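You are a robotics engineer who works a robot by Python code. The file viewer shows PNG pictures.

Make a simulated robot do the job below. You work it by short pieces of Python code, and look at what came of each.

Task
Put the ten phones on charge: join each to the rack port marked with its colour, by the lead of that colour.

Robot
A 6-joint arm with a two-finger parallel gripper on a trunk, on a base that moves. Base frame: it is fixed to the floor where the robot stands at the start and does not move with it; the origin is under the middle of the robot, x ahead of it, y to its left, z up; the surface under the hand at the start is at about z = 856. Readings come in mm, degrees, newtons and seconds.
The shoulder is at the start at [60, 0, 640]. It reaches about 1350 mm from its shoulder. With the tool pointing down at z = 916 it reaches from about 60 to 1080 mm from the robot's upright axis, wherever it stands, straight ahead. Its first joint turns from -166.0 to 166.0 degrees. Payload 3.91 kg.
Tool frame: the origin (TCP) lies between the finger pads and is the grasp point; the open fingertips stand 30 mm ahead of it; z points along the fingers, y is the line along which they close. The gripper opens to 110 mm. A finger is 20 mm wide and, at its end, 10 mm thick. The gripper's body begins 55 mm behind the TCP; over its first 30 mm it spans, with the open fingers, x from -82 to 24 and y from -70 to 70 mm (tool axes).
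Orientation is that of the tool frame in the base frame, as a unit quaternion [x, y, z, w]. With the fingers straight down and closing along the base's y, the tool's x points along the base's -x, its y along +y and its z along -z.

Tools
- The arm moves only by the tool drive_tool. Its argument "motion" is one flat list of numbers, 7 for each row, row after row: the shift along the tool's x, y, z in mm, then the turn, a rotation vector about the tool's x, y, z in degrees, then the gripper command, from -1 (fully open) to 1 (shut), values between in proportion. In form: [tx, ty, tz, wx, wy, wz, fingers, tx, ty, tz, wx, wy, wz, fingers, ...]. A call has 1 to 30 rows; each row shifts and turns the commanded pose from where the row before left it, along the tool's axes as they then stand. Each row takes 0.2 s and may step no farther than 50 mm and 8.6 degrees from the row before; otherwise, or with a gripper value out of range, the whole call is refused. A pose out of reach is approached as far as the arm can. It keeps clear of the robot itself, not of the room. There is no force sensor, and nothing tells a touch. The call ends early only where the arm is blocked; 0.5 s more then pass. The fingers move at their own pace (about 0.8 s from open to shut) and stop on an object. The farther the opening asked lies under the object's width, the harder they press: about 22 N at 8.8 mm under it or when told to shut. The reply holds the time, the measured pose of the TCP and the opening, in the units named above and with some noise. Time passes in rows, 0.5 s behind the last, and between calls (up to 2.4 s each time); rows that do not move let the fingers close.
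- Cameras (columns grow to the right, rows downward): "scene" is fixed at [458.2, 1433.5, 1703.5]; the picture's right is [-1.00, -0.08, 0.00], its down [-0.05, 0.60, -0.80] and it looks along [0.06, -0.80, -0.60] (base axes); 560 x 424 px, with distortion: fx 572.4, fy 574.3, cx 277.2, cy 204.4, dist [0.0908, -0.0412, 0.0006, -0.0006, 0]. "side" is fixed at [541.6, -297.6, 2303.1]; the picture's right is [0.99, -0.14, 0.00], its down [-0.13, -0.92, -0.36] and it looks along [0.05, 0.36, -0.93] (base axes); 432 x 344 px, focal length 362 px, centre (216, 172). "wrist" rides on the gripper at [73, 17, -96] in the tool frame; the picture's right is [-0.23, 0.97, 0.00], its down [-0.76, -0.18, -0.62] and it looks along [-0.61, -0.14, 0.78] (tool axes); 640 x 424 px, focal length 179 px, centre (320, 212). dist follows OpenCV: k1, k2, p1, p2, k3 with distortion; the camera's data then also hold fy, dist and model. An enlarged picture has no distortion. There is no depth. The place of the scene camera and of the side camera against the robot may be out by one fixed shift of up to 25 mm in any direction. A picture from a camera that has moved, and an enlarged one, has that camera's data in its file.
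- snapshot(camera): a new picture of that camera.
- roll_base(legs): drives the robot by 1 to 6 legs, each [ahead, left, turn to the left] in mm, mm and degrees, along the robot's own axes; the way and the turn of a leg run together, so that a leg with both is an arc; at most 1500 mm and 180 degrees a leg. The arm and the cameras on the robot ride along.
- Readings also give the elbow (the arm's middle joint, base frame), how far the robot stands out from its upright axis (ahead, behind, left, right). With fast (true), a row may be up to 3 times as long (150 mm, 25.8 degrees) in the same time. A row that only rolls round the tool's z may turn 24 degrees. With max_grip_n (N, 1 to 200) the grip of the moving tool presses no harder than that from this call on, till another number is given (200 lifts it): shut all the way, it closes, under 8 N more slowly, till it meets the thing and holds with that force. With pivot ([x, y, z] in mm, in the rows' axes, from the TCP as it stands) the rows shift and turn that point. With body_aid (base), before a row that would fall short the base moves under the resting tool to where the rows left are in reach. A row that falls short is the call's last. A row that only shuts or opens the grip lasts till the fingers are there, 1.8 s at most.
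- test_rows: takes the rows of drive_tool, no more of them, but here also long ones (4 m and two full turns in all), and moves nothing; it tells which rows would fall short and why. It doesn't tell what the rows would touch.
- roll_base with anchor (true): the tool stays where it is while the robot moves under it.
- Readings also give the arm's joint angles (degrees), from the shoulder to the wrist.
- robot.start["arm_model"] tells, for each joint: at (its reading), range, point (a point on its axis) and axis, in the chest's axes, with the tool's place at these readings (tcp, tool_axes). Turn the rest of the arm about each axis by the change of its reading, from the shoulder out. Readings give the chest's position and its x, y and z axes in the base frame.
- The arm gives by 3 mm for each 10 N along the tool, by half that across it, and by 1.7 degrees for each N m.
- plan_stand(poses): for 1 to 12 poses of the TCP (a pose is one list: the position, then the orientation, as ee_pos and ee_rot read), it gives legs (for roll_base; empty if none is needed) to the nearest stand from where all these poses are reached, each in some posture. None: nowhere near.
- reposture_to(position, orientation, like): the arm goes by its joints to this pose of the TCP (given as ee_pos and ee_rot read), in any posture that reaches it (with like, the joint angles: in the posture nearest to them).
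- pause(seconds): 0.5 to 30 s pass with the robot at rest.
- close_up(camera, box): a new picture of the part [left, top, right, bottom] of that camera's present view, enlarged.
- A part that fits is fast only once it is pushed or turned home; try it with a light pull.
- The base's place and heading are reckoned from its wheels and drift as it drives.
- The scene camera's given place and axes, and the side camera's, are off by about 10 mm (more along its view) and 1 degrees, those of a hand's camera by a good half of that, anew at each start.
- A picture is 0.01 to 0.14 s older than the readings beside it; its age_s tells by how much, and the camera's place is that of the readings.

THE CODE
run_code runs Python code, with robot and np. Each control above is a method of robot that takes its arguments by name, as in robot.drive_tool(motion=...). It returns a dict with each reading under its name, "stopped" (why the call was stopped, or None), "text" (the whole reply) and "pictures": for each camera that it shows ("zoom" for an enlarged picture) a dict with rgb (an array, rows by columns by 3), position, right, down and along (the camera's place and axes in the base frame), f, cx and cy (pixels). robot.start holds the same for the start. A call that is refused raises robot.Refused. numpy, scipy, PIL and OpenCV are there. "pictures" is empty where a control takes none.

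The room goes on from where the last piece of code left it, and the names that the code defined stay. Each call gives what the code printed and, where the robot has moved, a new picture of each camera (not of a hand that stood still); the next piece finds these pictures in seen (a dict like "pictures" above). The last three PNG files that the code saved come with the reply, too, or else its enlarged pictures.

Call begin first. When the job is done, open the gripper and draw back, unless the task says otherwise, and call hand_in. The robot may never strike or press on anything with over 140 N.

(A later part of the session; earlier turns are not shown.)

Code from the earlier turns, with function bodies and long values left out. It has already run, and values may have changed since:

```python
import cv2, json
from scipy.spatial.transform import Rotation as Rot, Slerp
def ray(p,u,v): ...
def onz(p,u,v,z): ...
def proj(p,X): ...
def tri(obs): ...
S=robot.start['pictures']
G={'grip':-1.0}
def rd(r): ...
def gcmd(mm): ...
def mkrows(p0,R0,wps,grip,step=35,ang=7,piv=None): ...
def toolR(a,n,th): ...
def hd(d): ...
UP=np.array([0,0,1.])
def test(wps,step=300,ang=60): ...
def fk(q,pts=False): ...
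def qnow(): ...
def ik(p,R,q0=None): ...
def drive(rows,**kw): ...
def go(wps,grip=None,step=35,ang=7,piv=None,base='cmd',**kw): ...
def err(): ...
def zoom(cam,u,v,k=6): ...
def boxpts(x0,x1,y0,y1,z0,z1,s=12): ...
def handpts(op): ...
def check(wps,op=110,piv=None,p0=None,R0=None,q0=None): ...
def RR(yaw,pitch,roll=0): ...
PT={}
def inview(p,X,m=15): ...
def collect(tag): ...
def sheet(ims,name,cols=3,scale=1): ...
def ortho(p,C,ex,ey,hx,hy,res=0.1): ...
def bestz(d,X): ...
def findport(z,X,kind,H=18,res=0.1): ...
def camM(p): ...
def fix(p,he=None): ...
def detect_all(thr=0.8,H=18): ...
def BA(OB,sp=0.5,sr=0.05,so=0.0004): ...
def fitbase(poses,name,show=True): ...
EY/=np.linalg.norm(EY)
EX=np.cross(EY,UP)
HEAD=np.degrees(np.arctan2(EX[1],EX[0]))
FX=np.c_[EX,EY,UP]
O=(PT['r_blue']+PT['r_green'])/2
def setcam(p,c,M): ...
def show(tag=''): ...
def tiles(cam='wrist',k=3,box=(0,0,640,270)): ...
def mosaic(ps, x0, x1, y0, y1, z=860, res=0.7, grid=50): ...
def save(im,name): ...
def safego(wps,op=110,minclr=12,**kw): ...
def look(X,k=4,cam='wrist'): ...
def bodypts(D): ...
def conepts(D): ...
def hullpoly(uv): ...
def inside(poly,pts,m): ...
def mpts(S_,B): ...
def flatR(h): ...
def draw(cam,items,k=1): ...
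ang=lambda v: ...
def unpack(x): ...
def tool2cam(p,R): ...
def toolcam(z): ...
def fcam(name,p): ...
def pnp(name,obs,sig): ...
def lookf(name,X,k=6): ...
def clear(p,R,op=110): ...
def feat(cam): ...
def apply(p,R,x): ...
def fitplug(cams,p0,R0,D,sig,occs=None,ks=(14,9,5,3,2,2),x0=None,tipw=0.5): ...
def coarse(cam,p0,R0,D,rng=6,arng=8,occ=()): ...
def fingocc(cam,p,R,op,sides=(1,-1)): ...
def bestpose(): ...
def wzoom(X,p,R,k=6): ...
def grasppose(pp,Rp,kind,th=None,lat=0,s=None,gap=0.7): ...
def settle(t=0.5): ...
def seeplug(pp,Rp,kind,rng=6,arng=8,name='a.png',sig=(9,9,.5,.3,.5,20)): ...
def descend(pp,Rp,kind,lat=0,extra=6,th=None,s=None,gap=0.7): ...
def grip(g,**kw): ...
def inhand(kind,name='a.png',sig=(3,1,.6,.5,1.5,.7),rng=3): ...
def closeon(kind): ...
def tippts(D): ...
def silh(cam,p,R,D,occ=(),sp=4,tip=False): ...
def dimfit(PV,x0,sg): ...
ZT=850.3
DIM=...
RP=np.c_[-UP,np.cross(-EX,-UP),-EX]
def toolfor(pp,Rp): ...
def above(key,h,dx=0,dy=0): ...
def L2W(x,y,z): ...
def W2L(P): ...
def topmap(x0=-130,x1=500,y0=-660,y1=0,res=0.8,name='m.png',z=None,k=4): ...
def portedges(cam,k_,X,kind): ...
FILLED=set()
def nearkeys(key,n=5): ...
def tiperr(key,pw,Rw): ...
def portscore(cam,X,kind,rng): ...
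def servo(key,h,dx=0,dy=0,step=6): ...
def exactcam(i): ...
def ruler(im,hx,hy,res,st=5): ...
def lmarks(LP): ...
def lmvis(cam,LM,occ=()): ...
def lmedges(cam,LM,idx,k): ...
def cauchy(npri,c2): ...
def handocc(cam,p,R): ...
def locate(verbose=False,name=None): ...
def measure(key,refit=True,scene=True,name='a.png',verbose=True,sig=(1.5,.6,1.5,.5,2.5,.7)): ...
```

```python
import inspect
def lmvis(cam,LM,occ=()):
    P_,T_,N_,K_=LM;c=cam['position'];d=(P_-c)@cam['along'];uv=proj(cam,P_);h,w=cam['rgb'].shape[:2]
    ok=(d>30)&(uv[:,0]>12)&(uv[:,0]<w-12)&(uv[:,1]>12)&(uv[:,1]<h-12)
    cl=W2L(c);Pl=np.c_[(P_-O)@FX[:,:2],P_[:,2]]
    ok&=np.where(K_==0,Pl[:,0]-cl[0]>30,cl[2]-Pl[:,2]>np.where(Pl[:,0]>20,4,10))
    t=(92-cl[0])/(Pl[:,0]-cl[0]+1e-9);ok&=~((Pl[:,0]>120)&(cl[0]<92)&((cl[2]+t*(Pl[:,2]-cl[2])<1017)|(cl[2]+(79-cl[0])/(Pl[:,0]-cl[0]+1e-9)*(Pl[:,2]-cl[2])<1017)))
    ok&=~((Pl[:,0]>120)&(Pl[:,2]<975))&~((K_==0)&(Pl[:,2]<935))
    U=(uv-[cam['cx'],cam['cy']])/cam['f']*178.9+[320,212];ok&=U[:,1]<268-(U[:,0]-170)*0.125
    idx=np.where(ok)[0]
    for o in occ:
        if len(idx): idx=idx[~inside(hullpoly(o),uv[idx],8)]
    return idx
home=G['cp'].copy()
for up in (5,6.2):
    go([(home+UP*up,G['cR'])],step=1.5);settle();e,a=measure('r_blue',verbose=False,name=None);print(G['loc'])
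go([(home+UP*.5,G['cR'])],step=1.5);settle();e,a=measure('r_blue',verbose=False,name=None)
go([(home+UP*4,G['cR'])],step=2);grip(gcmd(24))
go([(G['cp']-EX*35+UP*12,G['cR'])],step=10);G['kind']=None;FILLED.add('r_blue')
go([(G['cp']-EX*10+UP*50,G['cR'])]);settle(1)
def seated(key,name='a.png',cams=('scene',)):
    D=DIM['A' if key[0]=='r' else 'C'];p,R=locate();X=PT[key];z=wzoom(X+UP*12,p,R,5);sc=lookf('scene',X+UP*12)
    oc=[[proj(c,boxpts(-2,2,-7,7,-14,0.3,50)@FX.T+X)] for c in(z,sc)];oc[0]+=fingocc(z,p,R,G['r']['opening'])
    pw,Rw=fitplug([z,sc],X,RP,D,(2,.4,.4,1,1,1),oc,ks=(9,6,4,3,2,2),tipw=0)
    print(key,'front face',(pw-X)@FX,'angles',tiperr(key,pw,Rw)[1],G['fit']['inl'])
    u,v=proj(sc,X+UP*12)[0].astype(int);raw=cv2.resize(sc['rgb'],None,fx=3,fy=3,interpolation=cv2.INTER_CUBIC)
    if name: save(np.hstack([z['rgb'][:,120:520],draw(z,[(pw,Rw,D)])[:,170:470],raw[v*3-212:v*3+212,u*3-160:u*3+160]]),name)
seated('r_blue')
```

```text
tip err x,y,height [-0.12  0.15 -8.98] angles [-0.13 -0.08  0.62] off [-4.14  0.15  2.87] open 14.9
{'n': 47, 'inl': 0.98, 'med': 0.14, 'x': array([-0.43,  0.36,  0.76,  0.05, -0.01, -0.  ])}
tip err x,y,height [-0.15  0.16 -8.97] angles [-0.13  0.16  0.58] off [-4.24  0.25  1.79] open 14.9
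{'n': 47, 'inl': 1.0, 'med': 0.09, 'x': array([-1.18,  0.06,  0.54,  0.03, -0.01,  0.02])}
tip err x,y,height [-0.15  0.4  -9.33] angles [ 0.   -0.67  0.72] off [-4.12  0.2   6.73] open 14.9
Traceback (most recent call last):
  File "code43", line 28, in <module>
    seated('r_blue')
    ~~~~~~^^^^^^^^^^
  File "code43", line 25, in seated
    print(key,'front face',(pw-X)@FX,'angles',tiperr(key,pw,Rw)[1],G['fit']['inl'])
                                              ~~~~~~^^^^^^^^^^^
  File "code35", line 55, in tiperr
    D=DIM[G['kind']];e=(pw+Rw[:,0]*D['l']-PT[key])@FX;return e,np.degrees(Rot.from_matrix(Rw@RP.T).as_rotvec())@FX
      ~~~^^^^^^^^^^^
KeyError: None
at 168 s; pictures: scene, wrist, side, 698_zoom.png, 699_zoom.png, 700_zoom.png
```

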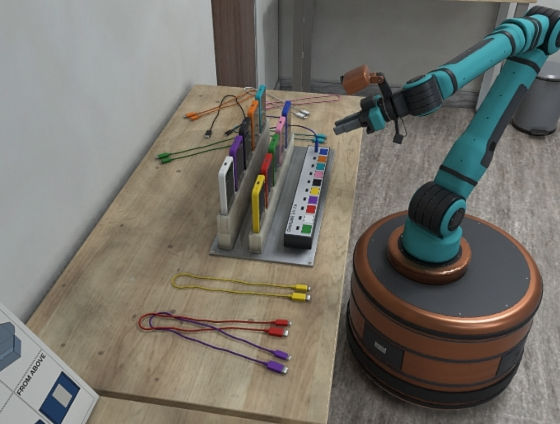

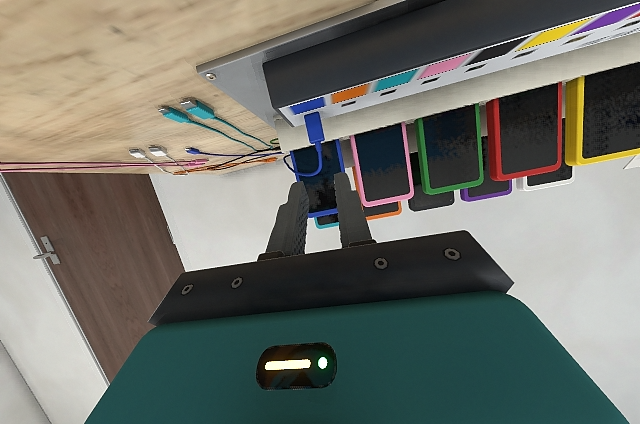

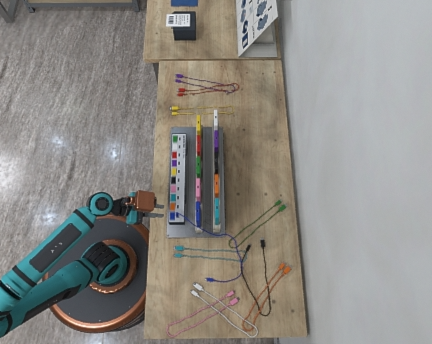

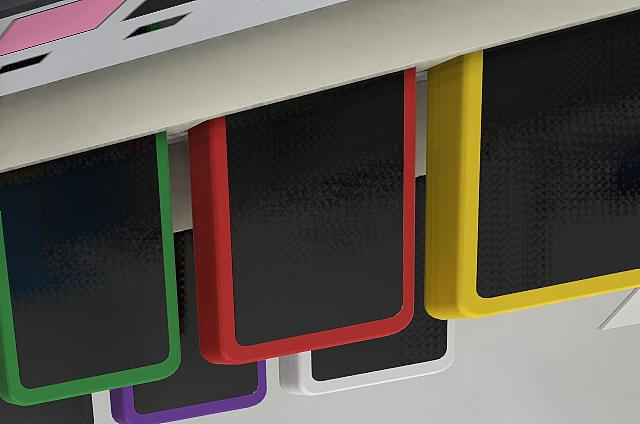

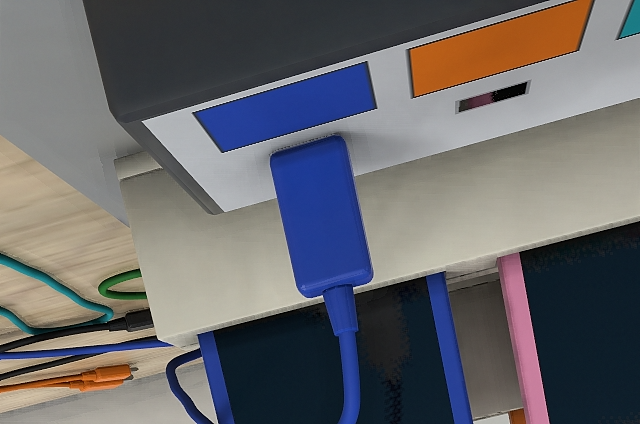

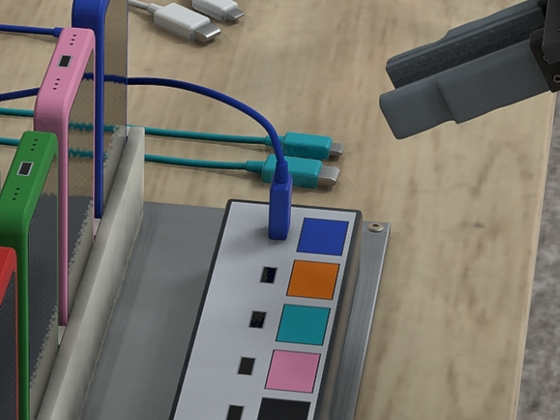

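```python
def tiperr(key,pw,Rw):
    D=DIM['A' if key[0]=='r' else 'C'];e=(pw+Rw[:,0]*D['l']-PT[key])@FX;return e,np.degrees(Rot.from_matrix(Rw@RP.T).as_rotvec())@FX
seated('r_blue',name=None)
def LR(h,th=0): return toolR(hd(h+HEAD),UP,th)
safego([(L2W(-30,-300,1050),LR(180,-30)),(L2W(150,-420,1020),LR(180,0)),(L2W(290,-450,960),LR(180,15))],grip=-1);settle(1)
p,R=bestpose()
sheet([wzoom(L2W(a,b,855),p,R,k)['rgb'] for a,b,k in((255,-370,3),(325,-500,3),(275,-580,3),(150,-510,2.5))],'a.png',2)
```

```text
r_blue front face [-0.01  0.07 -0.21] angles [-0.1  -0.39  0.03] 0.94
at 174 s; pictures: scene, wrist, side, a.png
```

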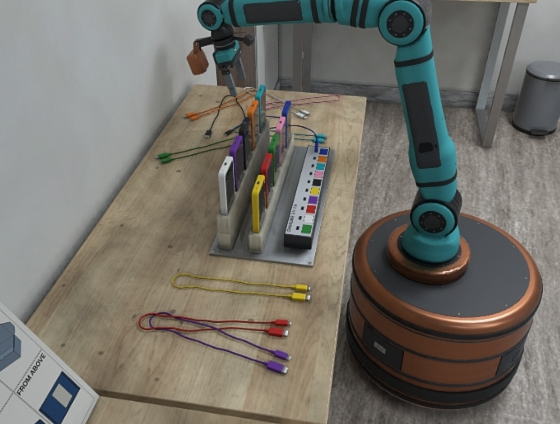

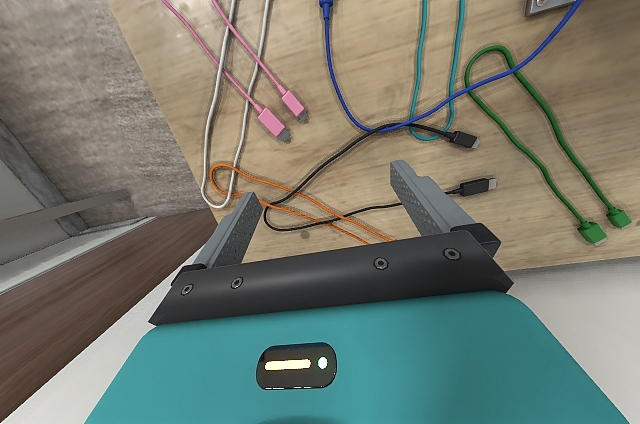

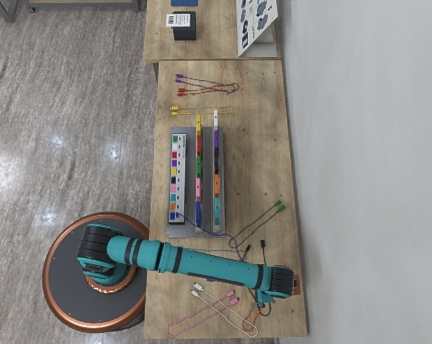

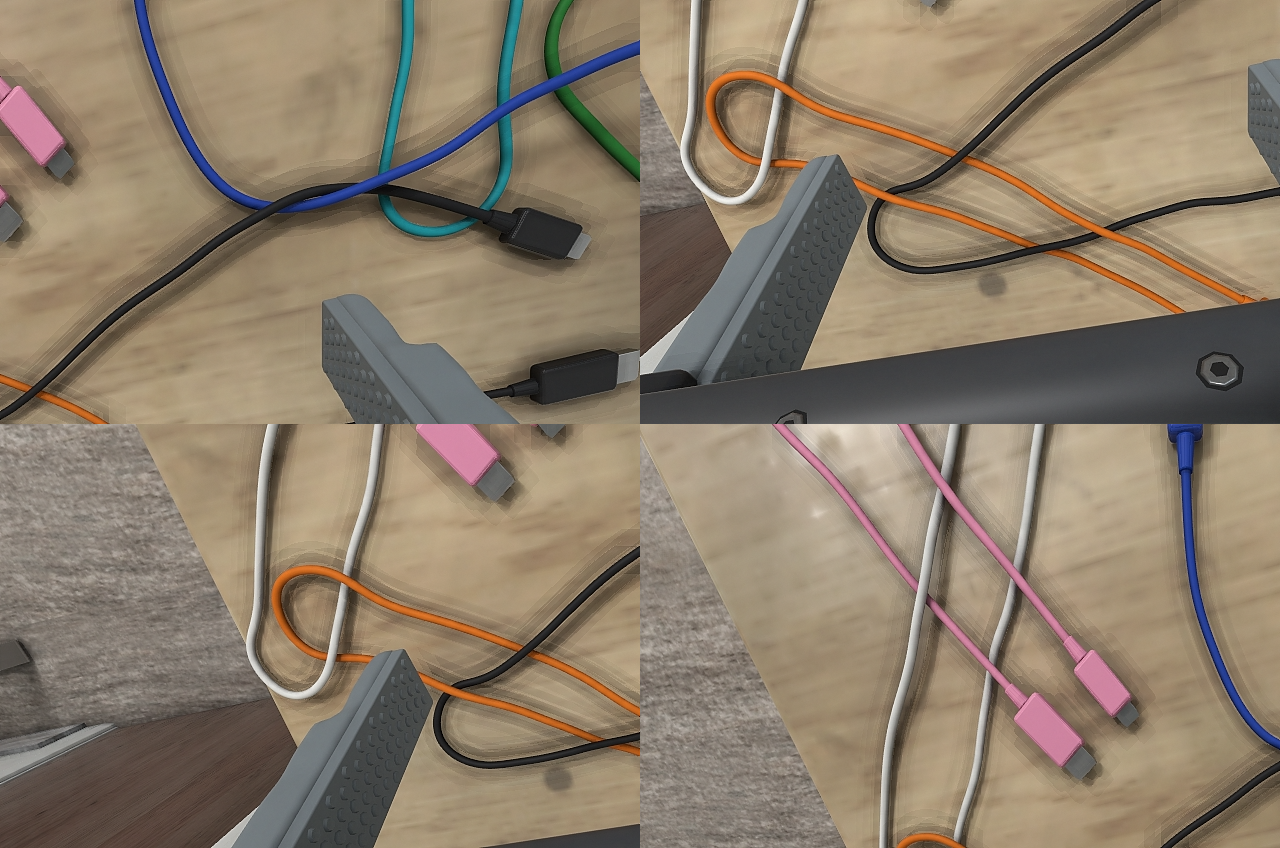

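```python
def wmap(x0,x1,y0,y1,res=0.35,z=None,name='m.png',k=3,grid=20):
    z=ZT+3 if z is None else z
    p,R=bestpose();G['off']=p-G['cp'];c,M=tool2cam(p,R);w=setcam(S['wrist'],c,M)
    C=np.array([L2W(a,b,z) for a in np.linspace(x0,x1,5) for b in np.linspace(y0,y1,5)]);C=C[(C-c)@w['along']>20];uv=proj(w,C)
    l,t,r_,b=np.clip(uv[:,0].min(),0,640-640/k),np.clip(uv[:,1].min(),0,300-424/k),np.clip(uv[:,0].max(),0,640),np.clip(uv[:,1].max(),0,300)
    T=[setcam(q,c,M) for q in tiles('wrist',k,(l,t,max(r_,l+640/k),max(b,t+424/k)))]
    xs=np.arange(x0,x1,res);ys=np.arange(y1,y0,-res)
    X=(L2W(0,0,z)+xs[None,:,None]*EX+ys[:,None,None]*EY).reshape(-1,3);out=np.zeros((len(ys),len(xs),3),np.uint8);fr=((X-c)@w['along']>10).reshape(len(ys),len(xs))
    for q in T:
        uv=proj(q,X).reshape(len(ys),len(xs),2).astype(np.float32);ok=fr&(uv[...,0]>=-1)&(uv[...,0]<=641)&(uv[...,1]>=-1)&(uv[...,1]<=425)
        out[ok]=cv2.remap(q['rgb'],uv[...,0]-.5,uv[...,1]-.5,cv2.INTER_CUBIC,borderMode=cv2.BORDER_REPLICATE)[ok]
    for y in range(int(np.ceil(y0/grid))*grid,int(y1)+1,grid):
        v=int((y1-y)/res);cv2.putText(out,str(y),(2,v+4),0,.4,(255,255,255),1)
        for x in range(int(np.ceil(x0/grid))*grid,int(x1),grid): cv2.drawMarker(out,(int((x-x0)/res),v),(0,0,0),cv2.MARKER_CROSS,5,1)
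    for x in range(int(np.ceil(x0/grid))*grid,int(x1),grid): cv2.putText(out,str(x),(int((x-x0)/res)-10,len(ys)-4),0,.4,(255,255,255),1)
    save(out,name)
safego([(L2W(335,-545,940),LR(180,0))],grip=-1);settle(1)
wmap(220,420,-630,-430,res=.25)
```

```text
at 177 s; pictures: scene, wrist, side, m.png
```

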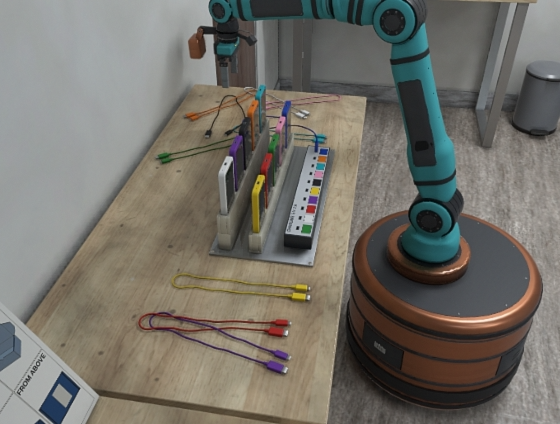

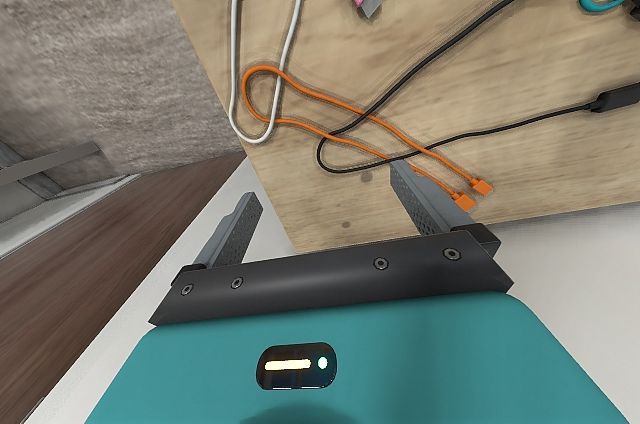

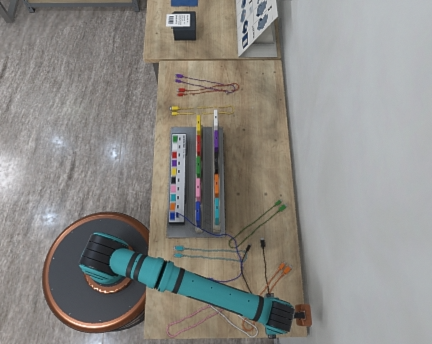

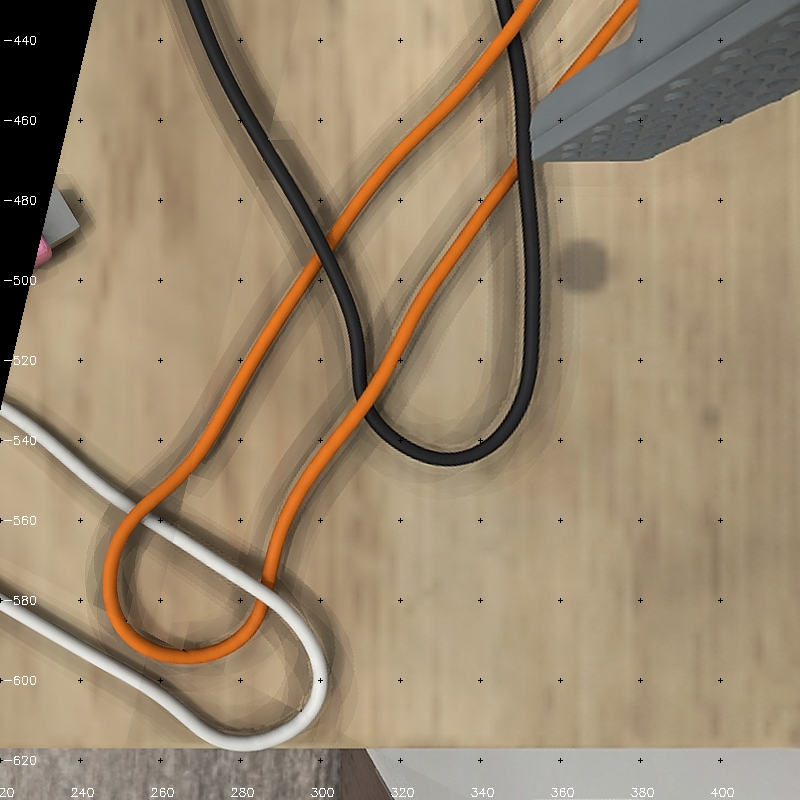

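```python
def cablegrab(x,y,h,zc=None,op=14,force=10):
    zc=ZT+0.6 if zc is None else zc
    R=LR(h,0);p=L2W(x,y,zc+30)
    go([(p+UP*15-G['off'],R)],grip=gcmd(op),step=25);settle(.8);G['off']=bestpose()[0]-G['cp']
    go([(p+UP*15-G['off'],R),(p-G['off'],R)],step=5);settle()
    print('at',W2L(bestpose()[0])-[0,0,30]);o=grip(1,max_grip_n=force);o=settle(.8)['opening'];print('opening',o)
def moveL(d,step=10,R=None):
    go([(G['cp']+FX@np.array(d,float),G['cR'] if R is None else R)],step=step);settle()
cablegrab(333,-544.5,180)
moveL((0,0,4));moveL((3,-70,0));print(G['r']['opening'])
topmap(100,500,-700,-220,res=.6)
```

```text
at [ 332.69 -544.26  852.04]
opening 3.0
3.0
at 186 s; pictures: scene, wrist, side, m.png
```

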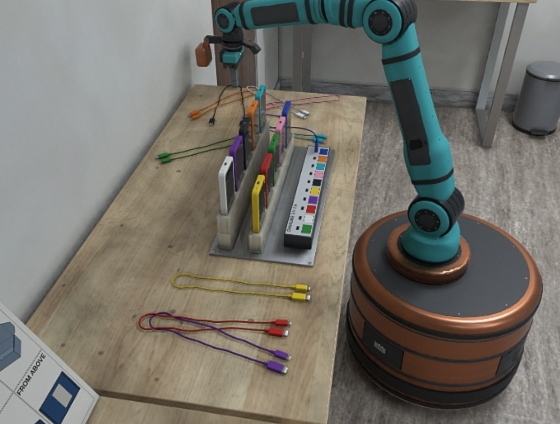

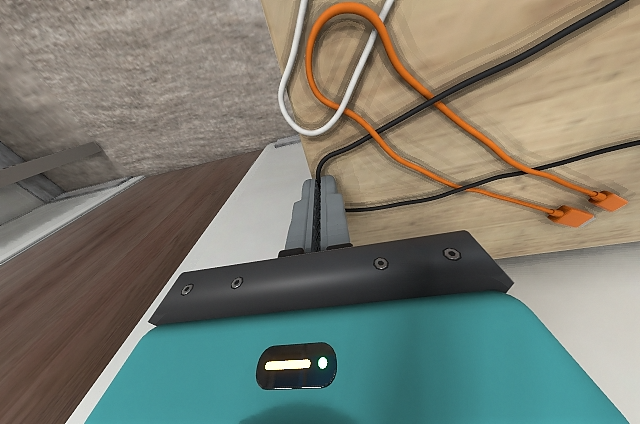

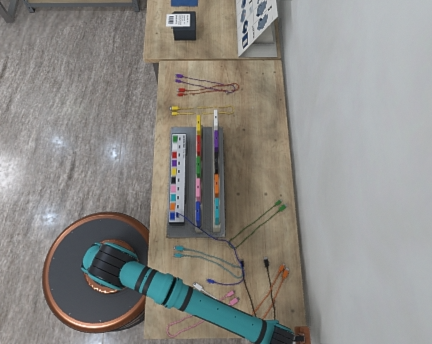

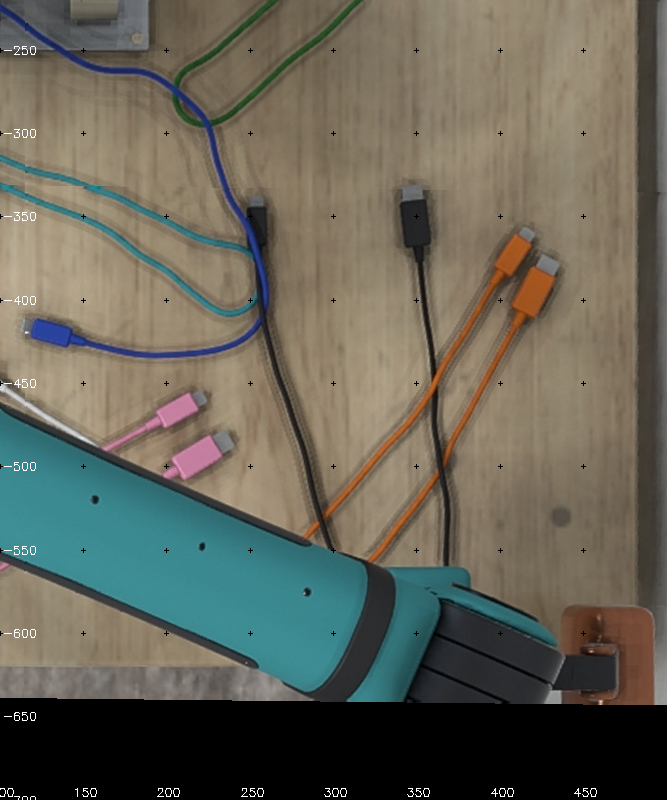

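```python
moveL((0,-50,0),step=10);print(G['r']['opening'])
topmap(-50,500,-700,-220,res=.6)
```

```text
3.0
at 188 s; pictures: scene, wrist, side, m.png
```

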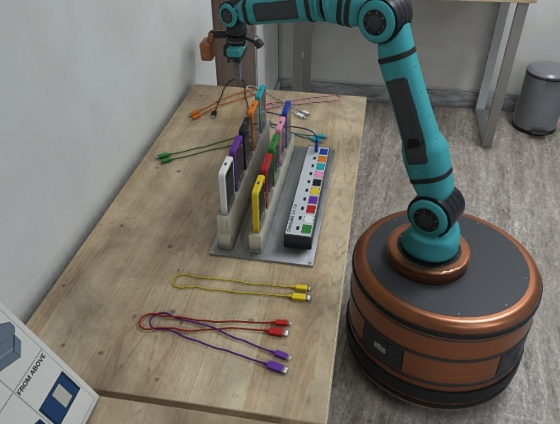

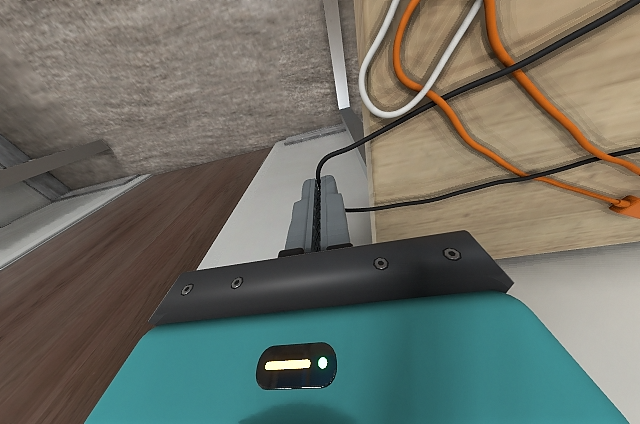

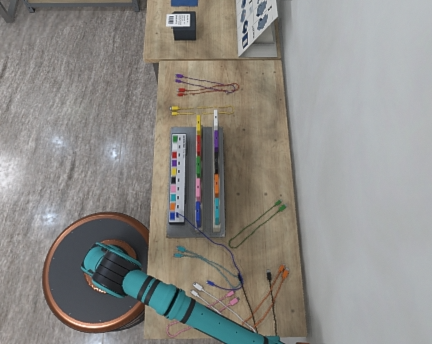

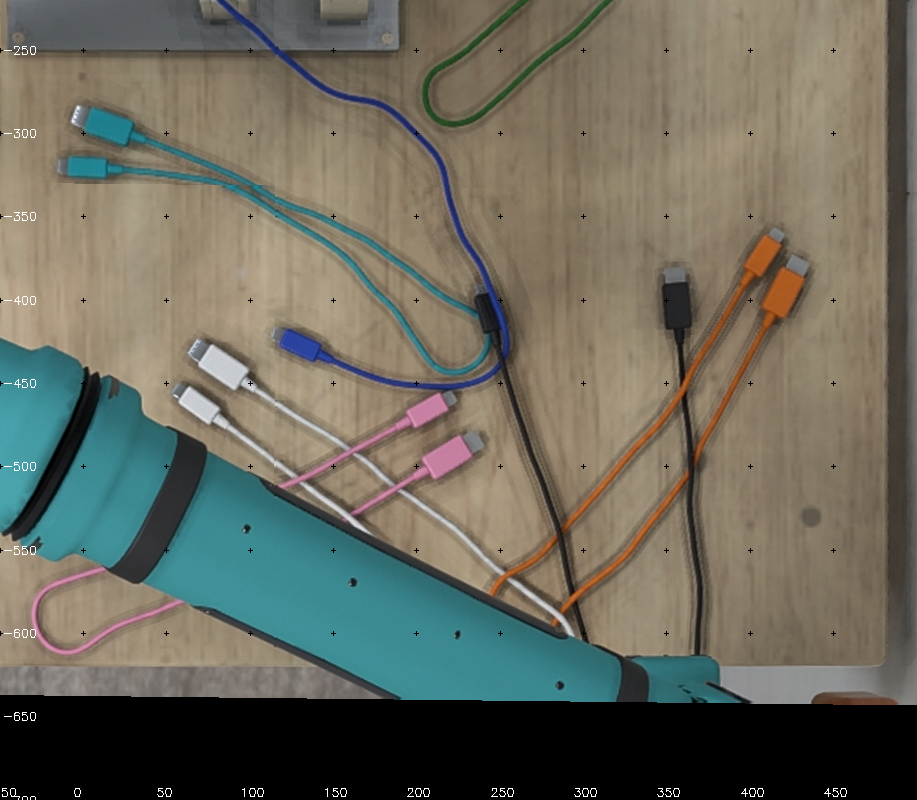

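```python
topmap(170,310,-480,-360,res=.22,k=6,name='a.png')
save(lookf('scene',L2W(245,-420,855))['rgb'],'b.png')
```

```text
at 188 s; pictures: a.png, b.png
```

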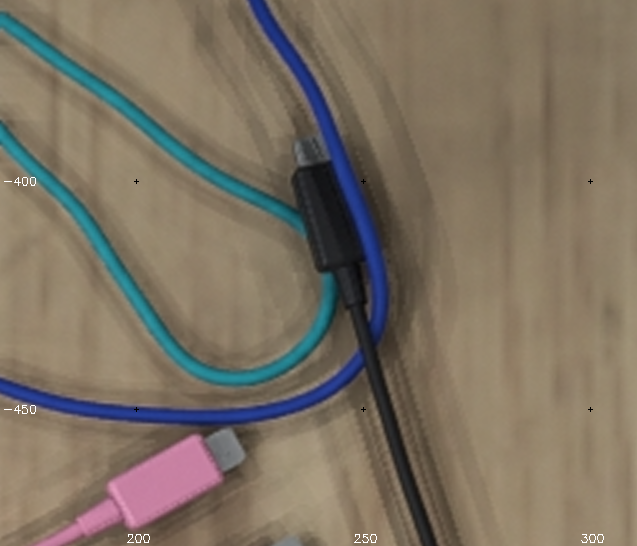

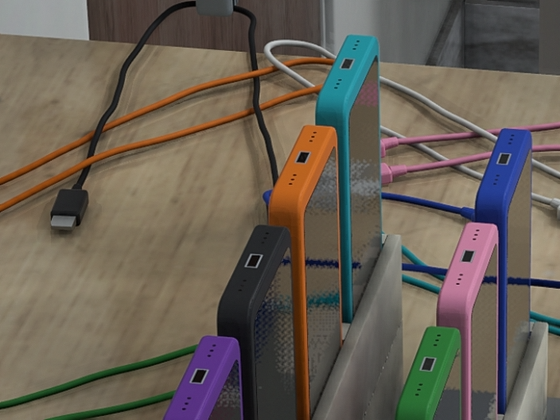

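```python
moveL((15,-45,20),step=15);print(G['r']['opening'])
topmap(-50,500,-660,-260,res=.6)
```

```text
3.0
at 190 s; pictures: scene, wrist, side, m.png
```

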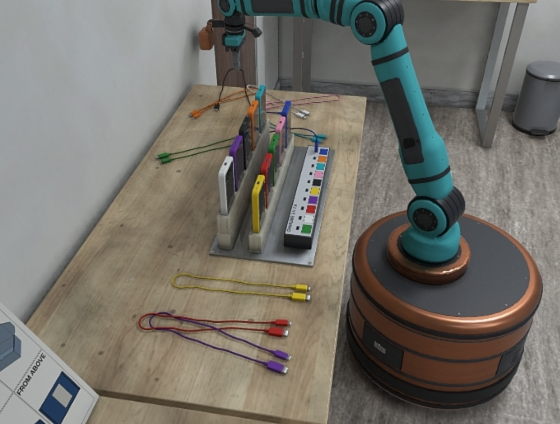

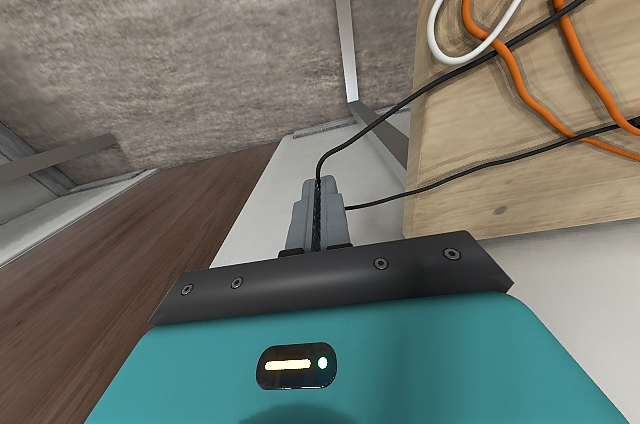

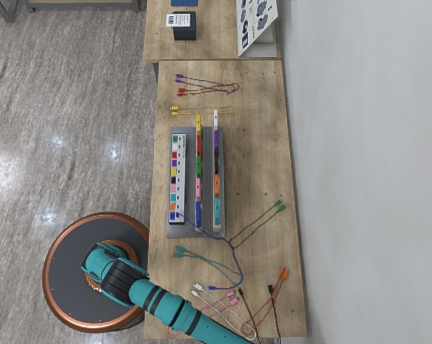

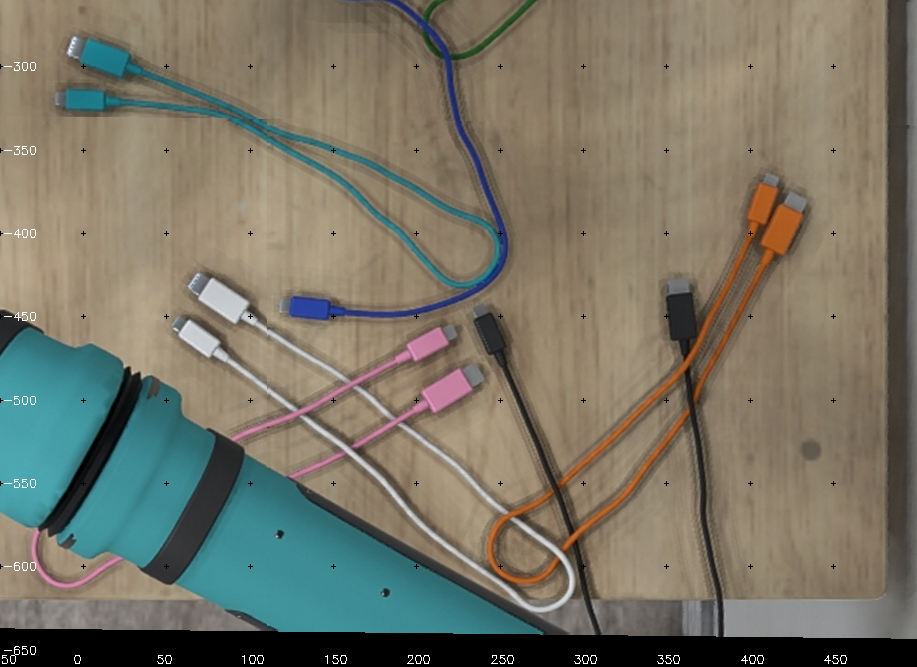

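```python
moveL((5,-45,5),step=15);print(G['r']['opening'])
topmap(100,500,-660,-330,res=.5)
```

```text
3.0
at 192 s; pictures: scene, wrist, side, m.png
```

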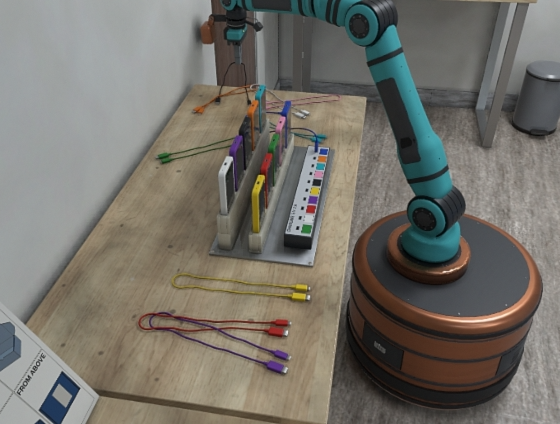

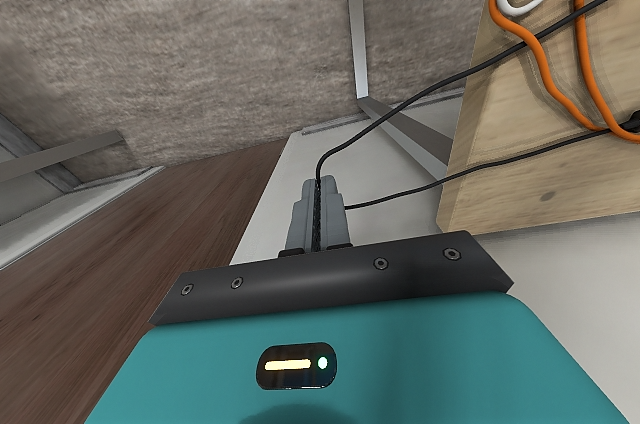

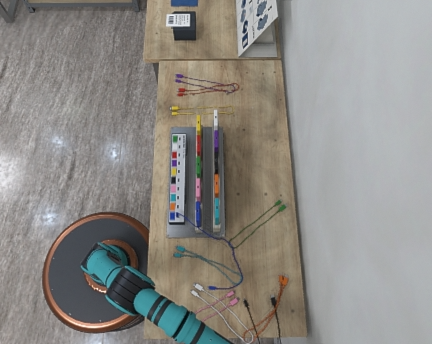

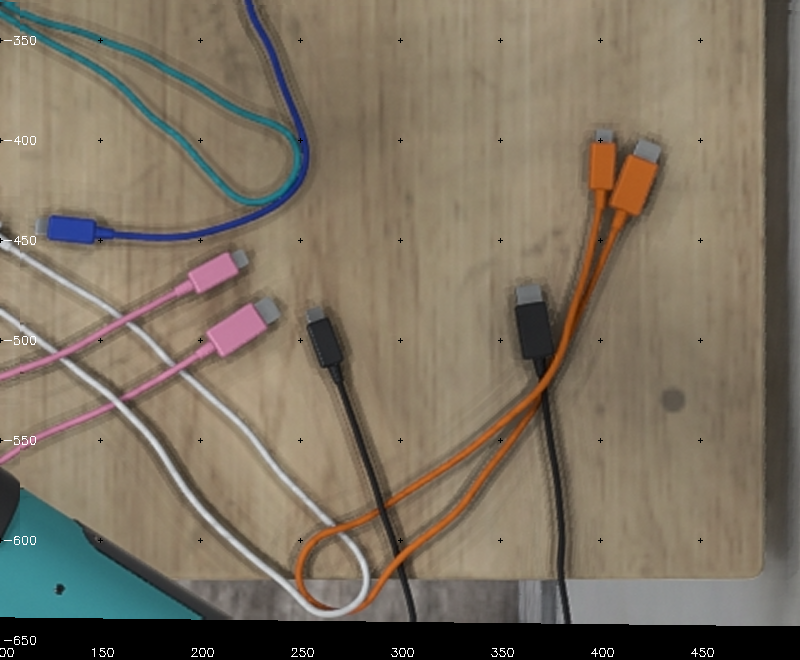

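```python
cur=W2L(G['cp']);print(cur)
wps=[]
for el in (25,45,65,80):
    r_=237;wps.append((L2W(358-(el-7)*0.5,-515-r_*np.cos(np.radians(el)),850+30+r_*np.sin(np.radians(el))),LR(180,0)))
print(check(wps,3))
safego(wps,op=3,step=15,minclr=-5);settle(1)
def both(X,k1=3,k2=3,name='a.png'):
    save(np.hstack([lookf('scene',X,k1)['rgb'],cv2.resize(lookf('side',X,k2)['rgb'],(532,424))]),name)
both(L2W(320,-520,930))
```

```text
[ 356.95 -755.62  910.  ]
{'clr': array([479.96, 362.4 , 311.73,  47.24,  -5.97]), 'marg': array([125.99,  92.71,  64.41, 164.  ,  17.72, 140.68]), 'dq': np.float64(1.6), 'q5': np.float64(82.6), 'q': array([ 26.35,  14.46,  68.26,   0.  ,  97.28, -19.66])}
Traceback (most recent call last):
  File "code51", line 6, in <module>
    safego(wps,op=3,step=15,minclr=-5);settle(1)
    ~~~~~~^^^^^^^^^^^^^^^^^^^^^^^^^^^^
  File "code17", line 27, in safego
    raise RuntimeError('unsafe %s'%c)
RuntimeError: unsafe {'clr': array([479.96, 362.4 , 311.73,  47.24,  -5.97]), 'marg': array([125.99,  92.71,  64.41, 164.  ,  17.72, 140.68]), 'dq': np.float64(1.6), 'q5': np.float64(82.6), 'q': array([ 26.35,  14.46,  68.26,   0.  ,  97.28, -19.66])}
at 192 s; pictures: none, as the robot has not moved
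```

```python
wps=[]
for el,xx in ((25,335),(45,325),(65,320),(80,315)):
    r_=237;wps.append((L2W(xx,-515-r_*np.cos(np.radians(el)),850+30+r_*np.sin(np.radians(el))),LR(180,0)))
safego(wps,op=3,step=15,minclr=-7);settle(1)
def both(X,k1=3,k2=3,name='a.png'):
    save(np.hstack([lookf('scene',X,k1)['rgb'],cv2.resize(lookf('side',X,k2)['rgb'],(532,424))]),name)
both(L2W(320,-520,930))
```

```text
Traceback (most recent call last):
  File "code52", line 7, in <module>
    both(L2W(320,-520,930))
    ~~~~^^^^^^^^^^^^^^^^^^^
  File "code52", line 6, in both
    save(np.hstack([lookf('scene',X,k1)['rgb'],cv2.resize(lookf('side',X,k2)['rgb'],(532,424))]),name)
         ~~~~~~~~~^^^^^^^^^^^^^^^^^^^^^^^^^^^^^^^^^^^^^^^^^^^^^^^^^^^^^^^^^^^^^^^^^^^^^^^^^^^^^^
ValueError: all the input array dimensions except for the concatenation axis must match exactly, but along dimension 0, the array at index 0 has size 420 and the array at index 1 has size 424
at 199 s; pictures: scene, wrist, side, 767_zoom.png, 768_zoom.png
```

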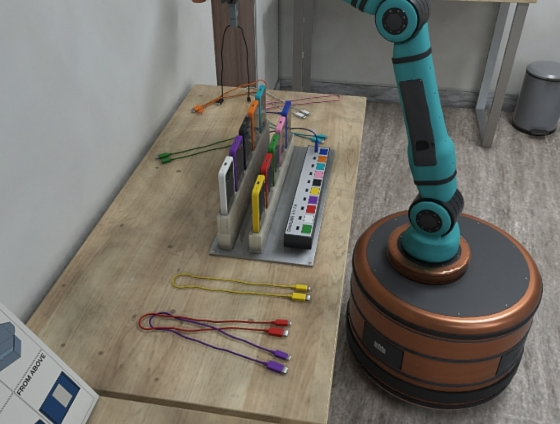

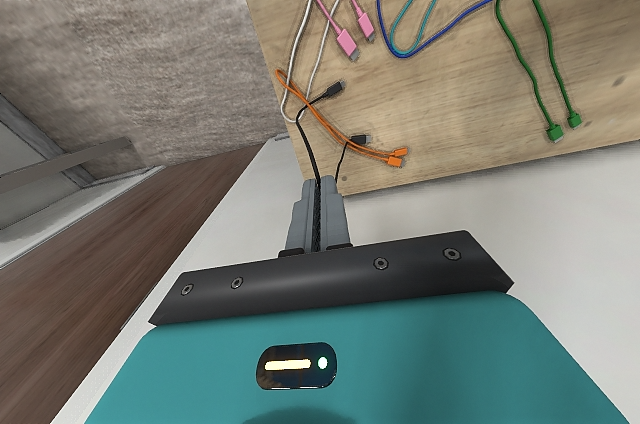

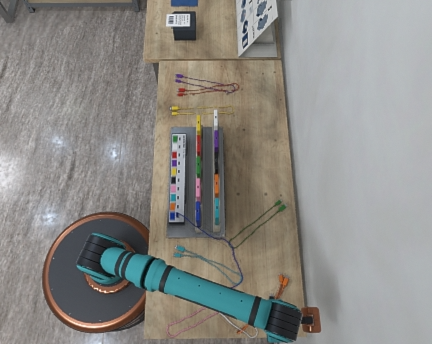

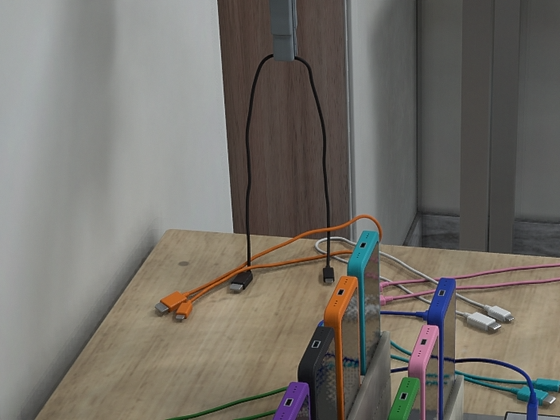

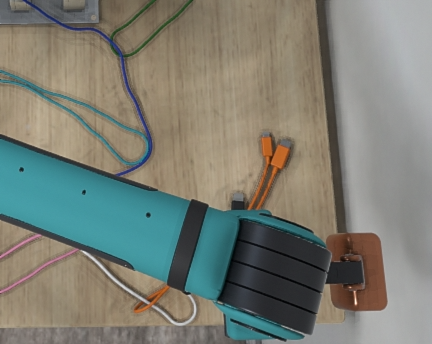

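```python
def both(X,k1=3,k2=3,name='a.png',cam2='side'):
    b=lookf('side',X,k2)['rgb'] if cam2=='side' else wzoom(X,*bestpose(),k2)['rgb']
    save(np.hstack([cv2.resize(lookf('scene',X,k1)['rgb'],(560,424)),cv2.resize(b,(int(424*b.shape[1]/b.shape[0]),424))]),name)
moveL((0,15,50),step=15);settle(1);both(L2W(320,-530,890),4,4,cam2='wrist')
```

```text
at 202 s; pictures: scene, wrist, side, a.png
```

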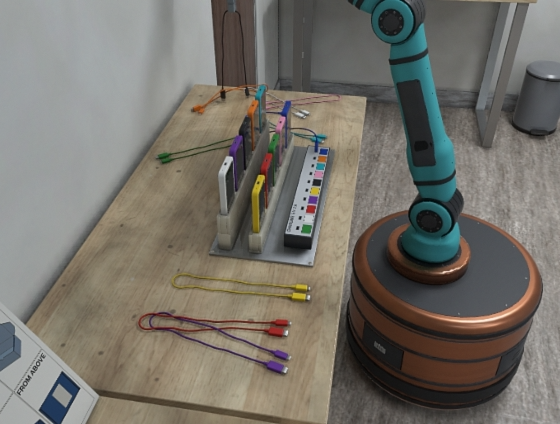

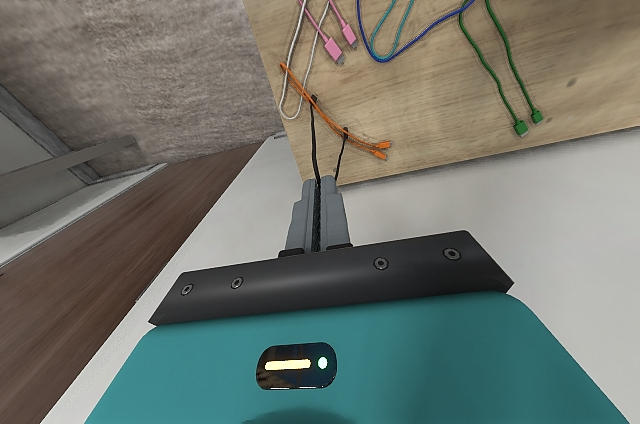

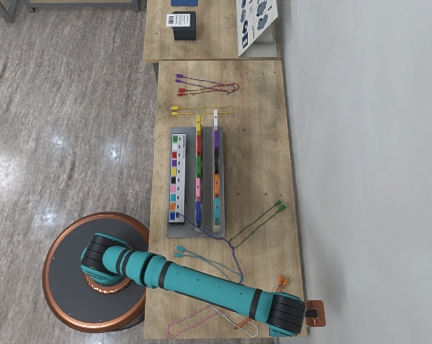

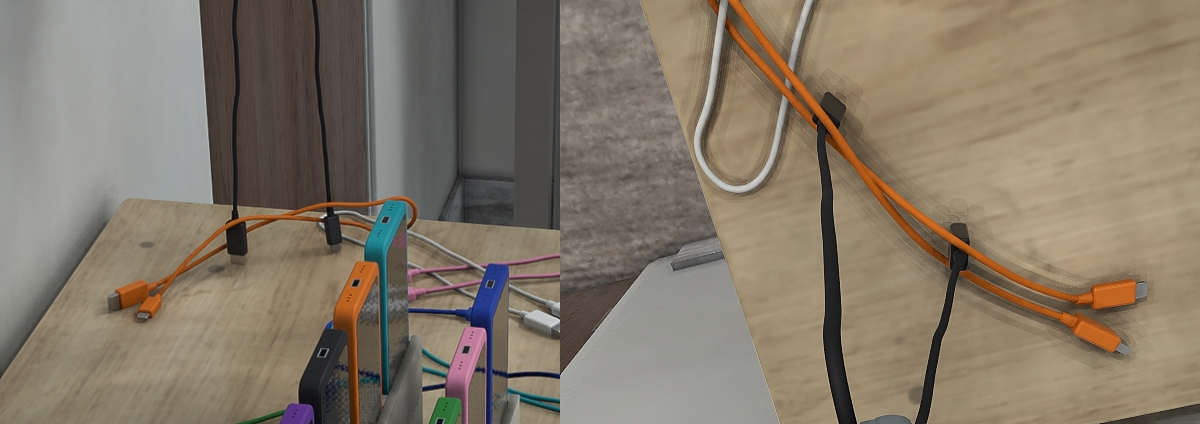

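```python
moveL((0,70,15),step=15);settle(1);both(L2W(320,-500,900),4,4,cam2='wrist')
```

```text
at 206 s; pictures: scene, wrist, side, a.png
```

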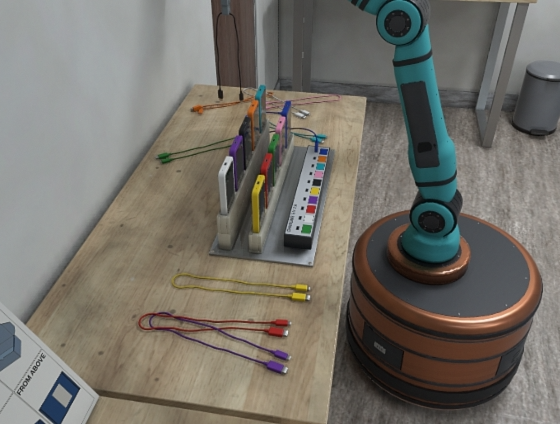

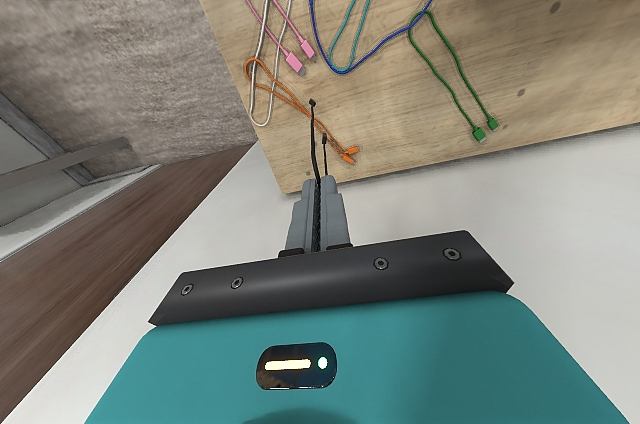

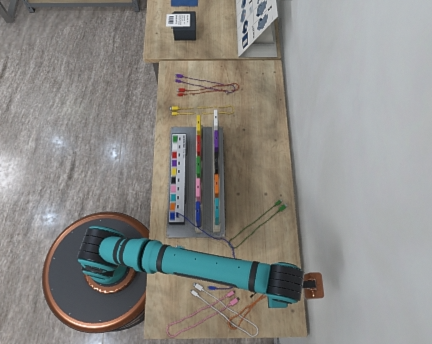

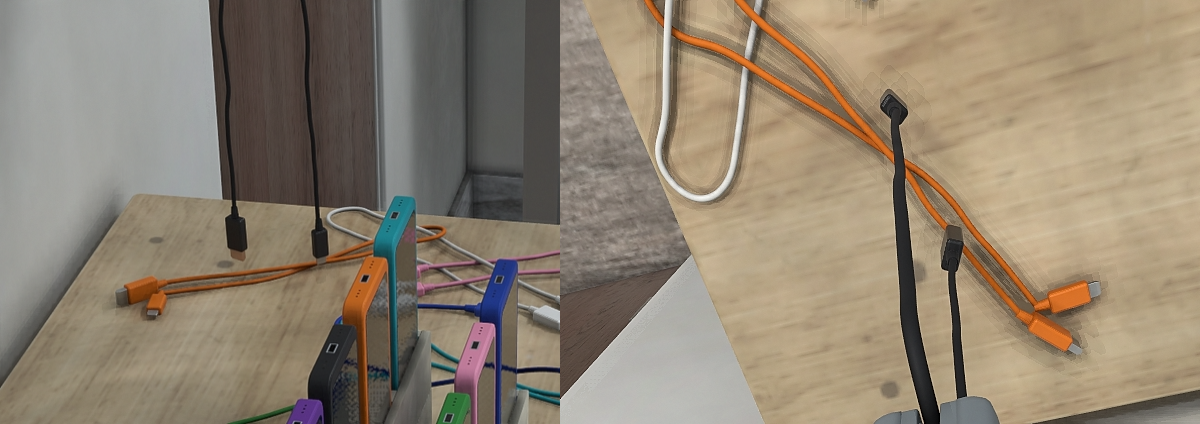

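```python
def laydown(x,y,dirh,h,Lh=287,zend=2.5,tilt=0):
    # plugs touch down at (x,y); the hand retreats along heading dirh (rack frame)
    d=np.array([np.cos(np.radians(dirh)),np.sin(np.radians(dirh))]);R=LR(h,0);wps=[]
    for s,hh in ((0,Lh+8),(12,Lh-3),(45,Lh-18),(100,Lh-62),(Lh-60,95),(Lh-20,35),(Lh-8,zend+4),(Lh-8,zend)):
        wps.append((L2W(x+d[0]*s,y+d[1]*s,ZT+30+hh)-G['off'],LR(h,tilt*max(0,hh-100)/190)))
    return wps
def release(op=14,up=60):
    grip(gcmd(op),max_grip_n=200);moveL((0,0,up),step=15)
G['off']=np.array([-1.8,0,2.2])
safego([(L2W(320,-400,1215),LR(180,-8)),(L2W(320,-100,1215),LR(180,-10)),(L2W(325,250,1215),LR(180,-10))],op=3,step=30);settle(2)
safego(laydown(325,250,-90,180,tilt=-10),op=3,step=18,minclr=-2);settle(1)
release()
safego([(L2W(300,-100,1100),LR(180,0)),(L2W(100,-400,1120),LR(180,-10)),(L2W(-40,-380,1120),LR(180,-20))],op=14)
topmap(-130,500,-660,330,res=.9)
```

```text
Traceback (most recent call last):
  File "code55", line 10, in <module>
    safego([(L2W(320,-400,1215),LR(180,-8)),(L2W(320,-100,1215),LR(180,-10)),(L2W(325,250,1215),LR(180,-10))],op=3,step=30);settle(2)
    ~~~~~~^^^^^^^^^^^^^^^^^^^^^^^^^^^^^^^^^^^^^^^^^^^^^^^^^^^^^^^^^^^^^^^^^^^^^^^^^^^^^^^^^^^^^^^^^^^^^^^^^^^^^^^^^^^^^^^^^
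  File "code17", line 27, in safego
    raise RuntimeError('unsafe %s'%c)
RuntimeError: unsafe {'clr': array([408.56, 277.52, 197.96, 306.92,  34.85]), 'marg': array([130.09,  74.68,   7.3 , 156.5 ,  -4.07, 135.54]), 'dq': np.float64(11.6), 'q5': np.float64(97.5), 'q': array([-33.91,  43.32,   9.3 ,  -7.5 , 117.23,  36.46])}
at 206 s; pictures: none, as the robot has not moved
```

```python
w1=[(L2W(320,-400,1212),LR(180,-8)),(L2W(310,-100,1210),LR(180,-20)),(L2W(280,200,1210),LR(180,-25))]
w2=laydown(280,200,-90,180,tilt=-25)
w2=[(p-R@[0,0,30]-UP*30,R) for p,R in w2]
print(check(w1+w2,3))
safego(w1,op=3,step=30);settle(2)
safego(w2,op=3,step=18,minclr=-2);settle(1)
release()
safego([(L2W(300,-100,1100),LR(180,0)),(L2W(100,-400,1120),LR(180,-10)),(L2W(-40,-380,1120),LR(180,-20))],op=14)
topmap(-130,500,-660,330,res=.9)
```

```text
{'clr': array([172.3 ,  88.79,  18.79,   0.3 ,  34.85]), 'marg': array([127.58,  90.66,  48.93, 146.67,  12.47, 129.79]), 'dq': np.float64(4.8), 'q5': np.float64(71.5), 'q': array([-13.01,  10.55,  97.93,   0.  ,  71.53,  19.7 ])}
at 231 s; pictures: scene, wrist, side, m.png
```

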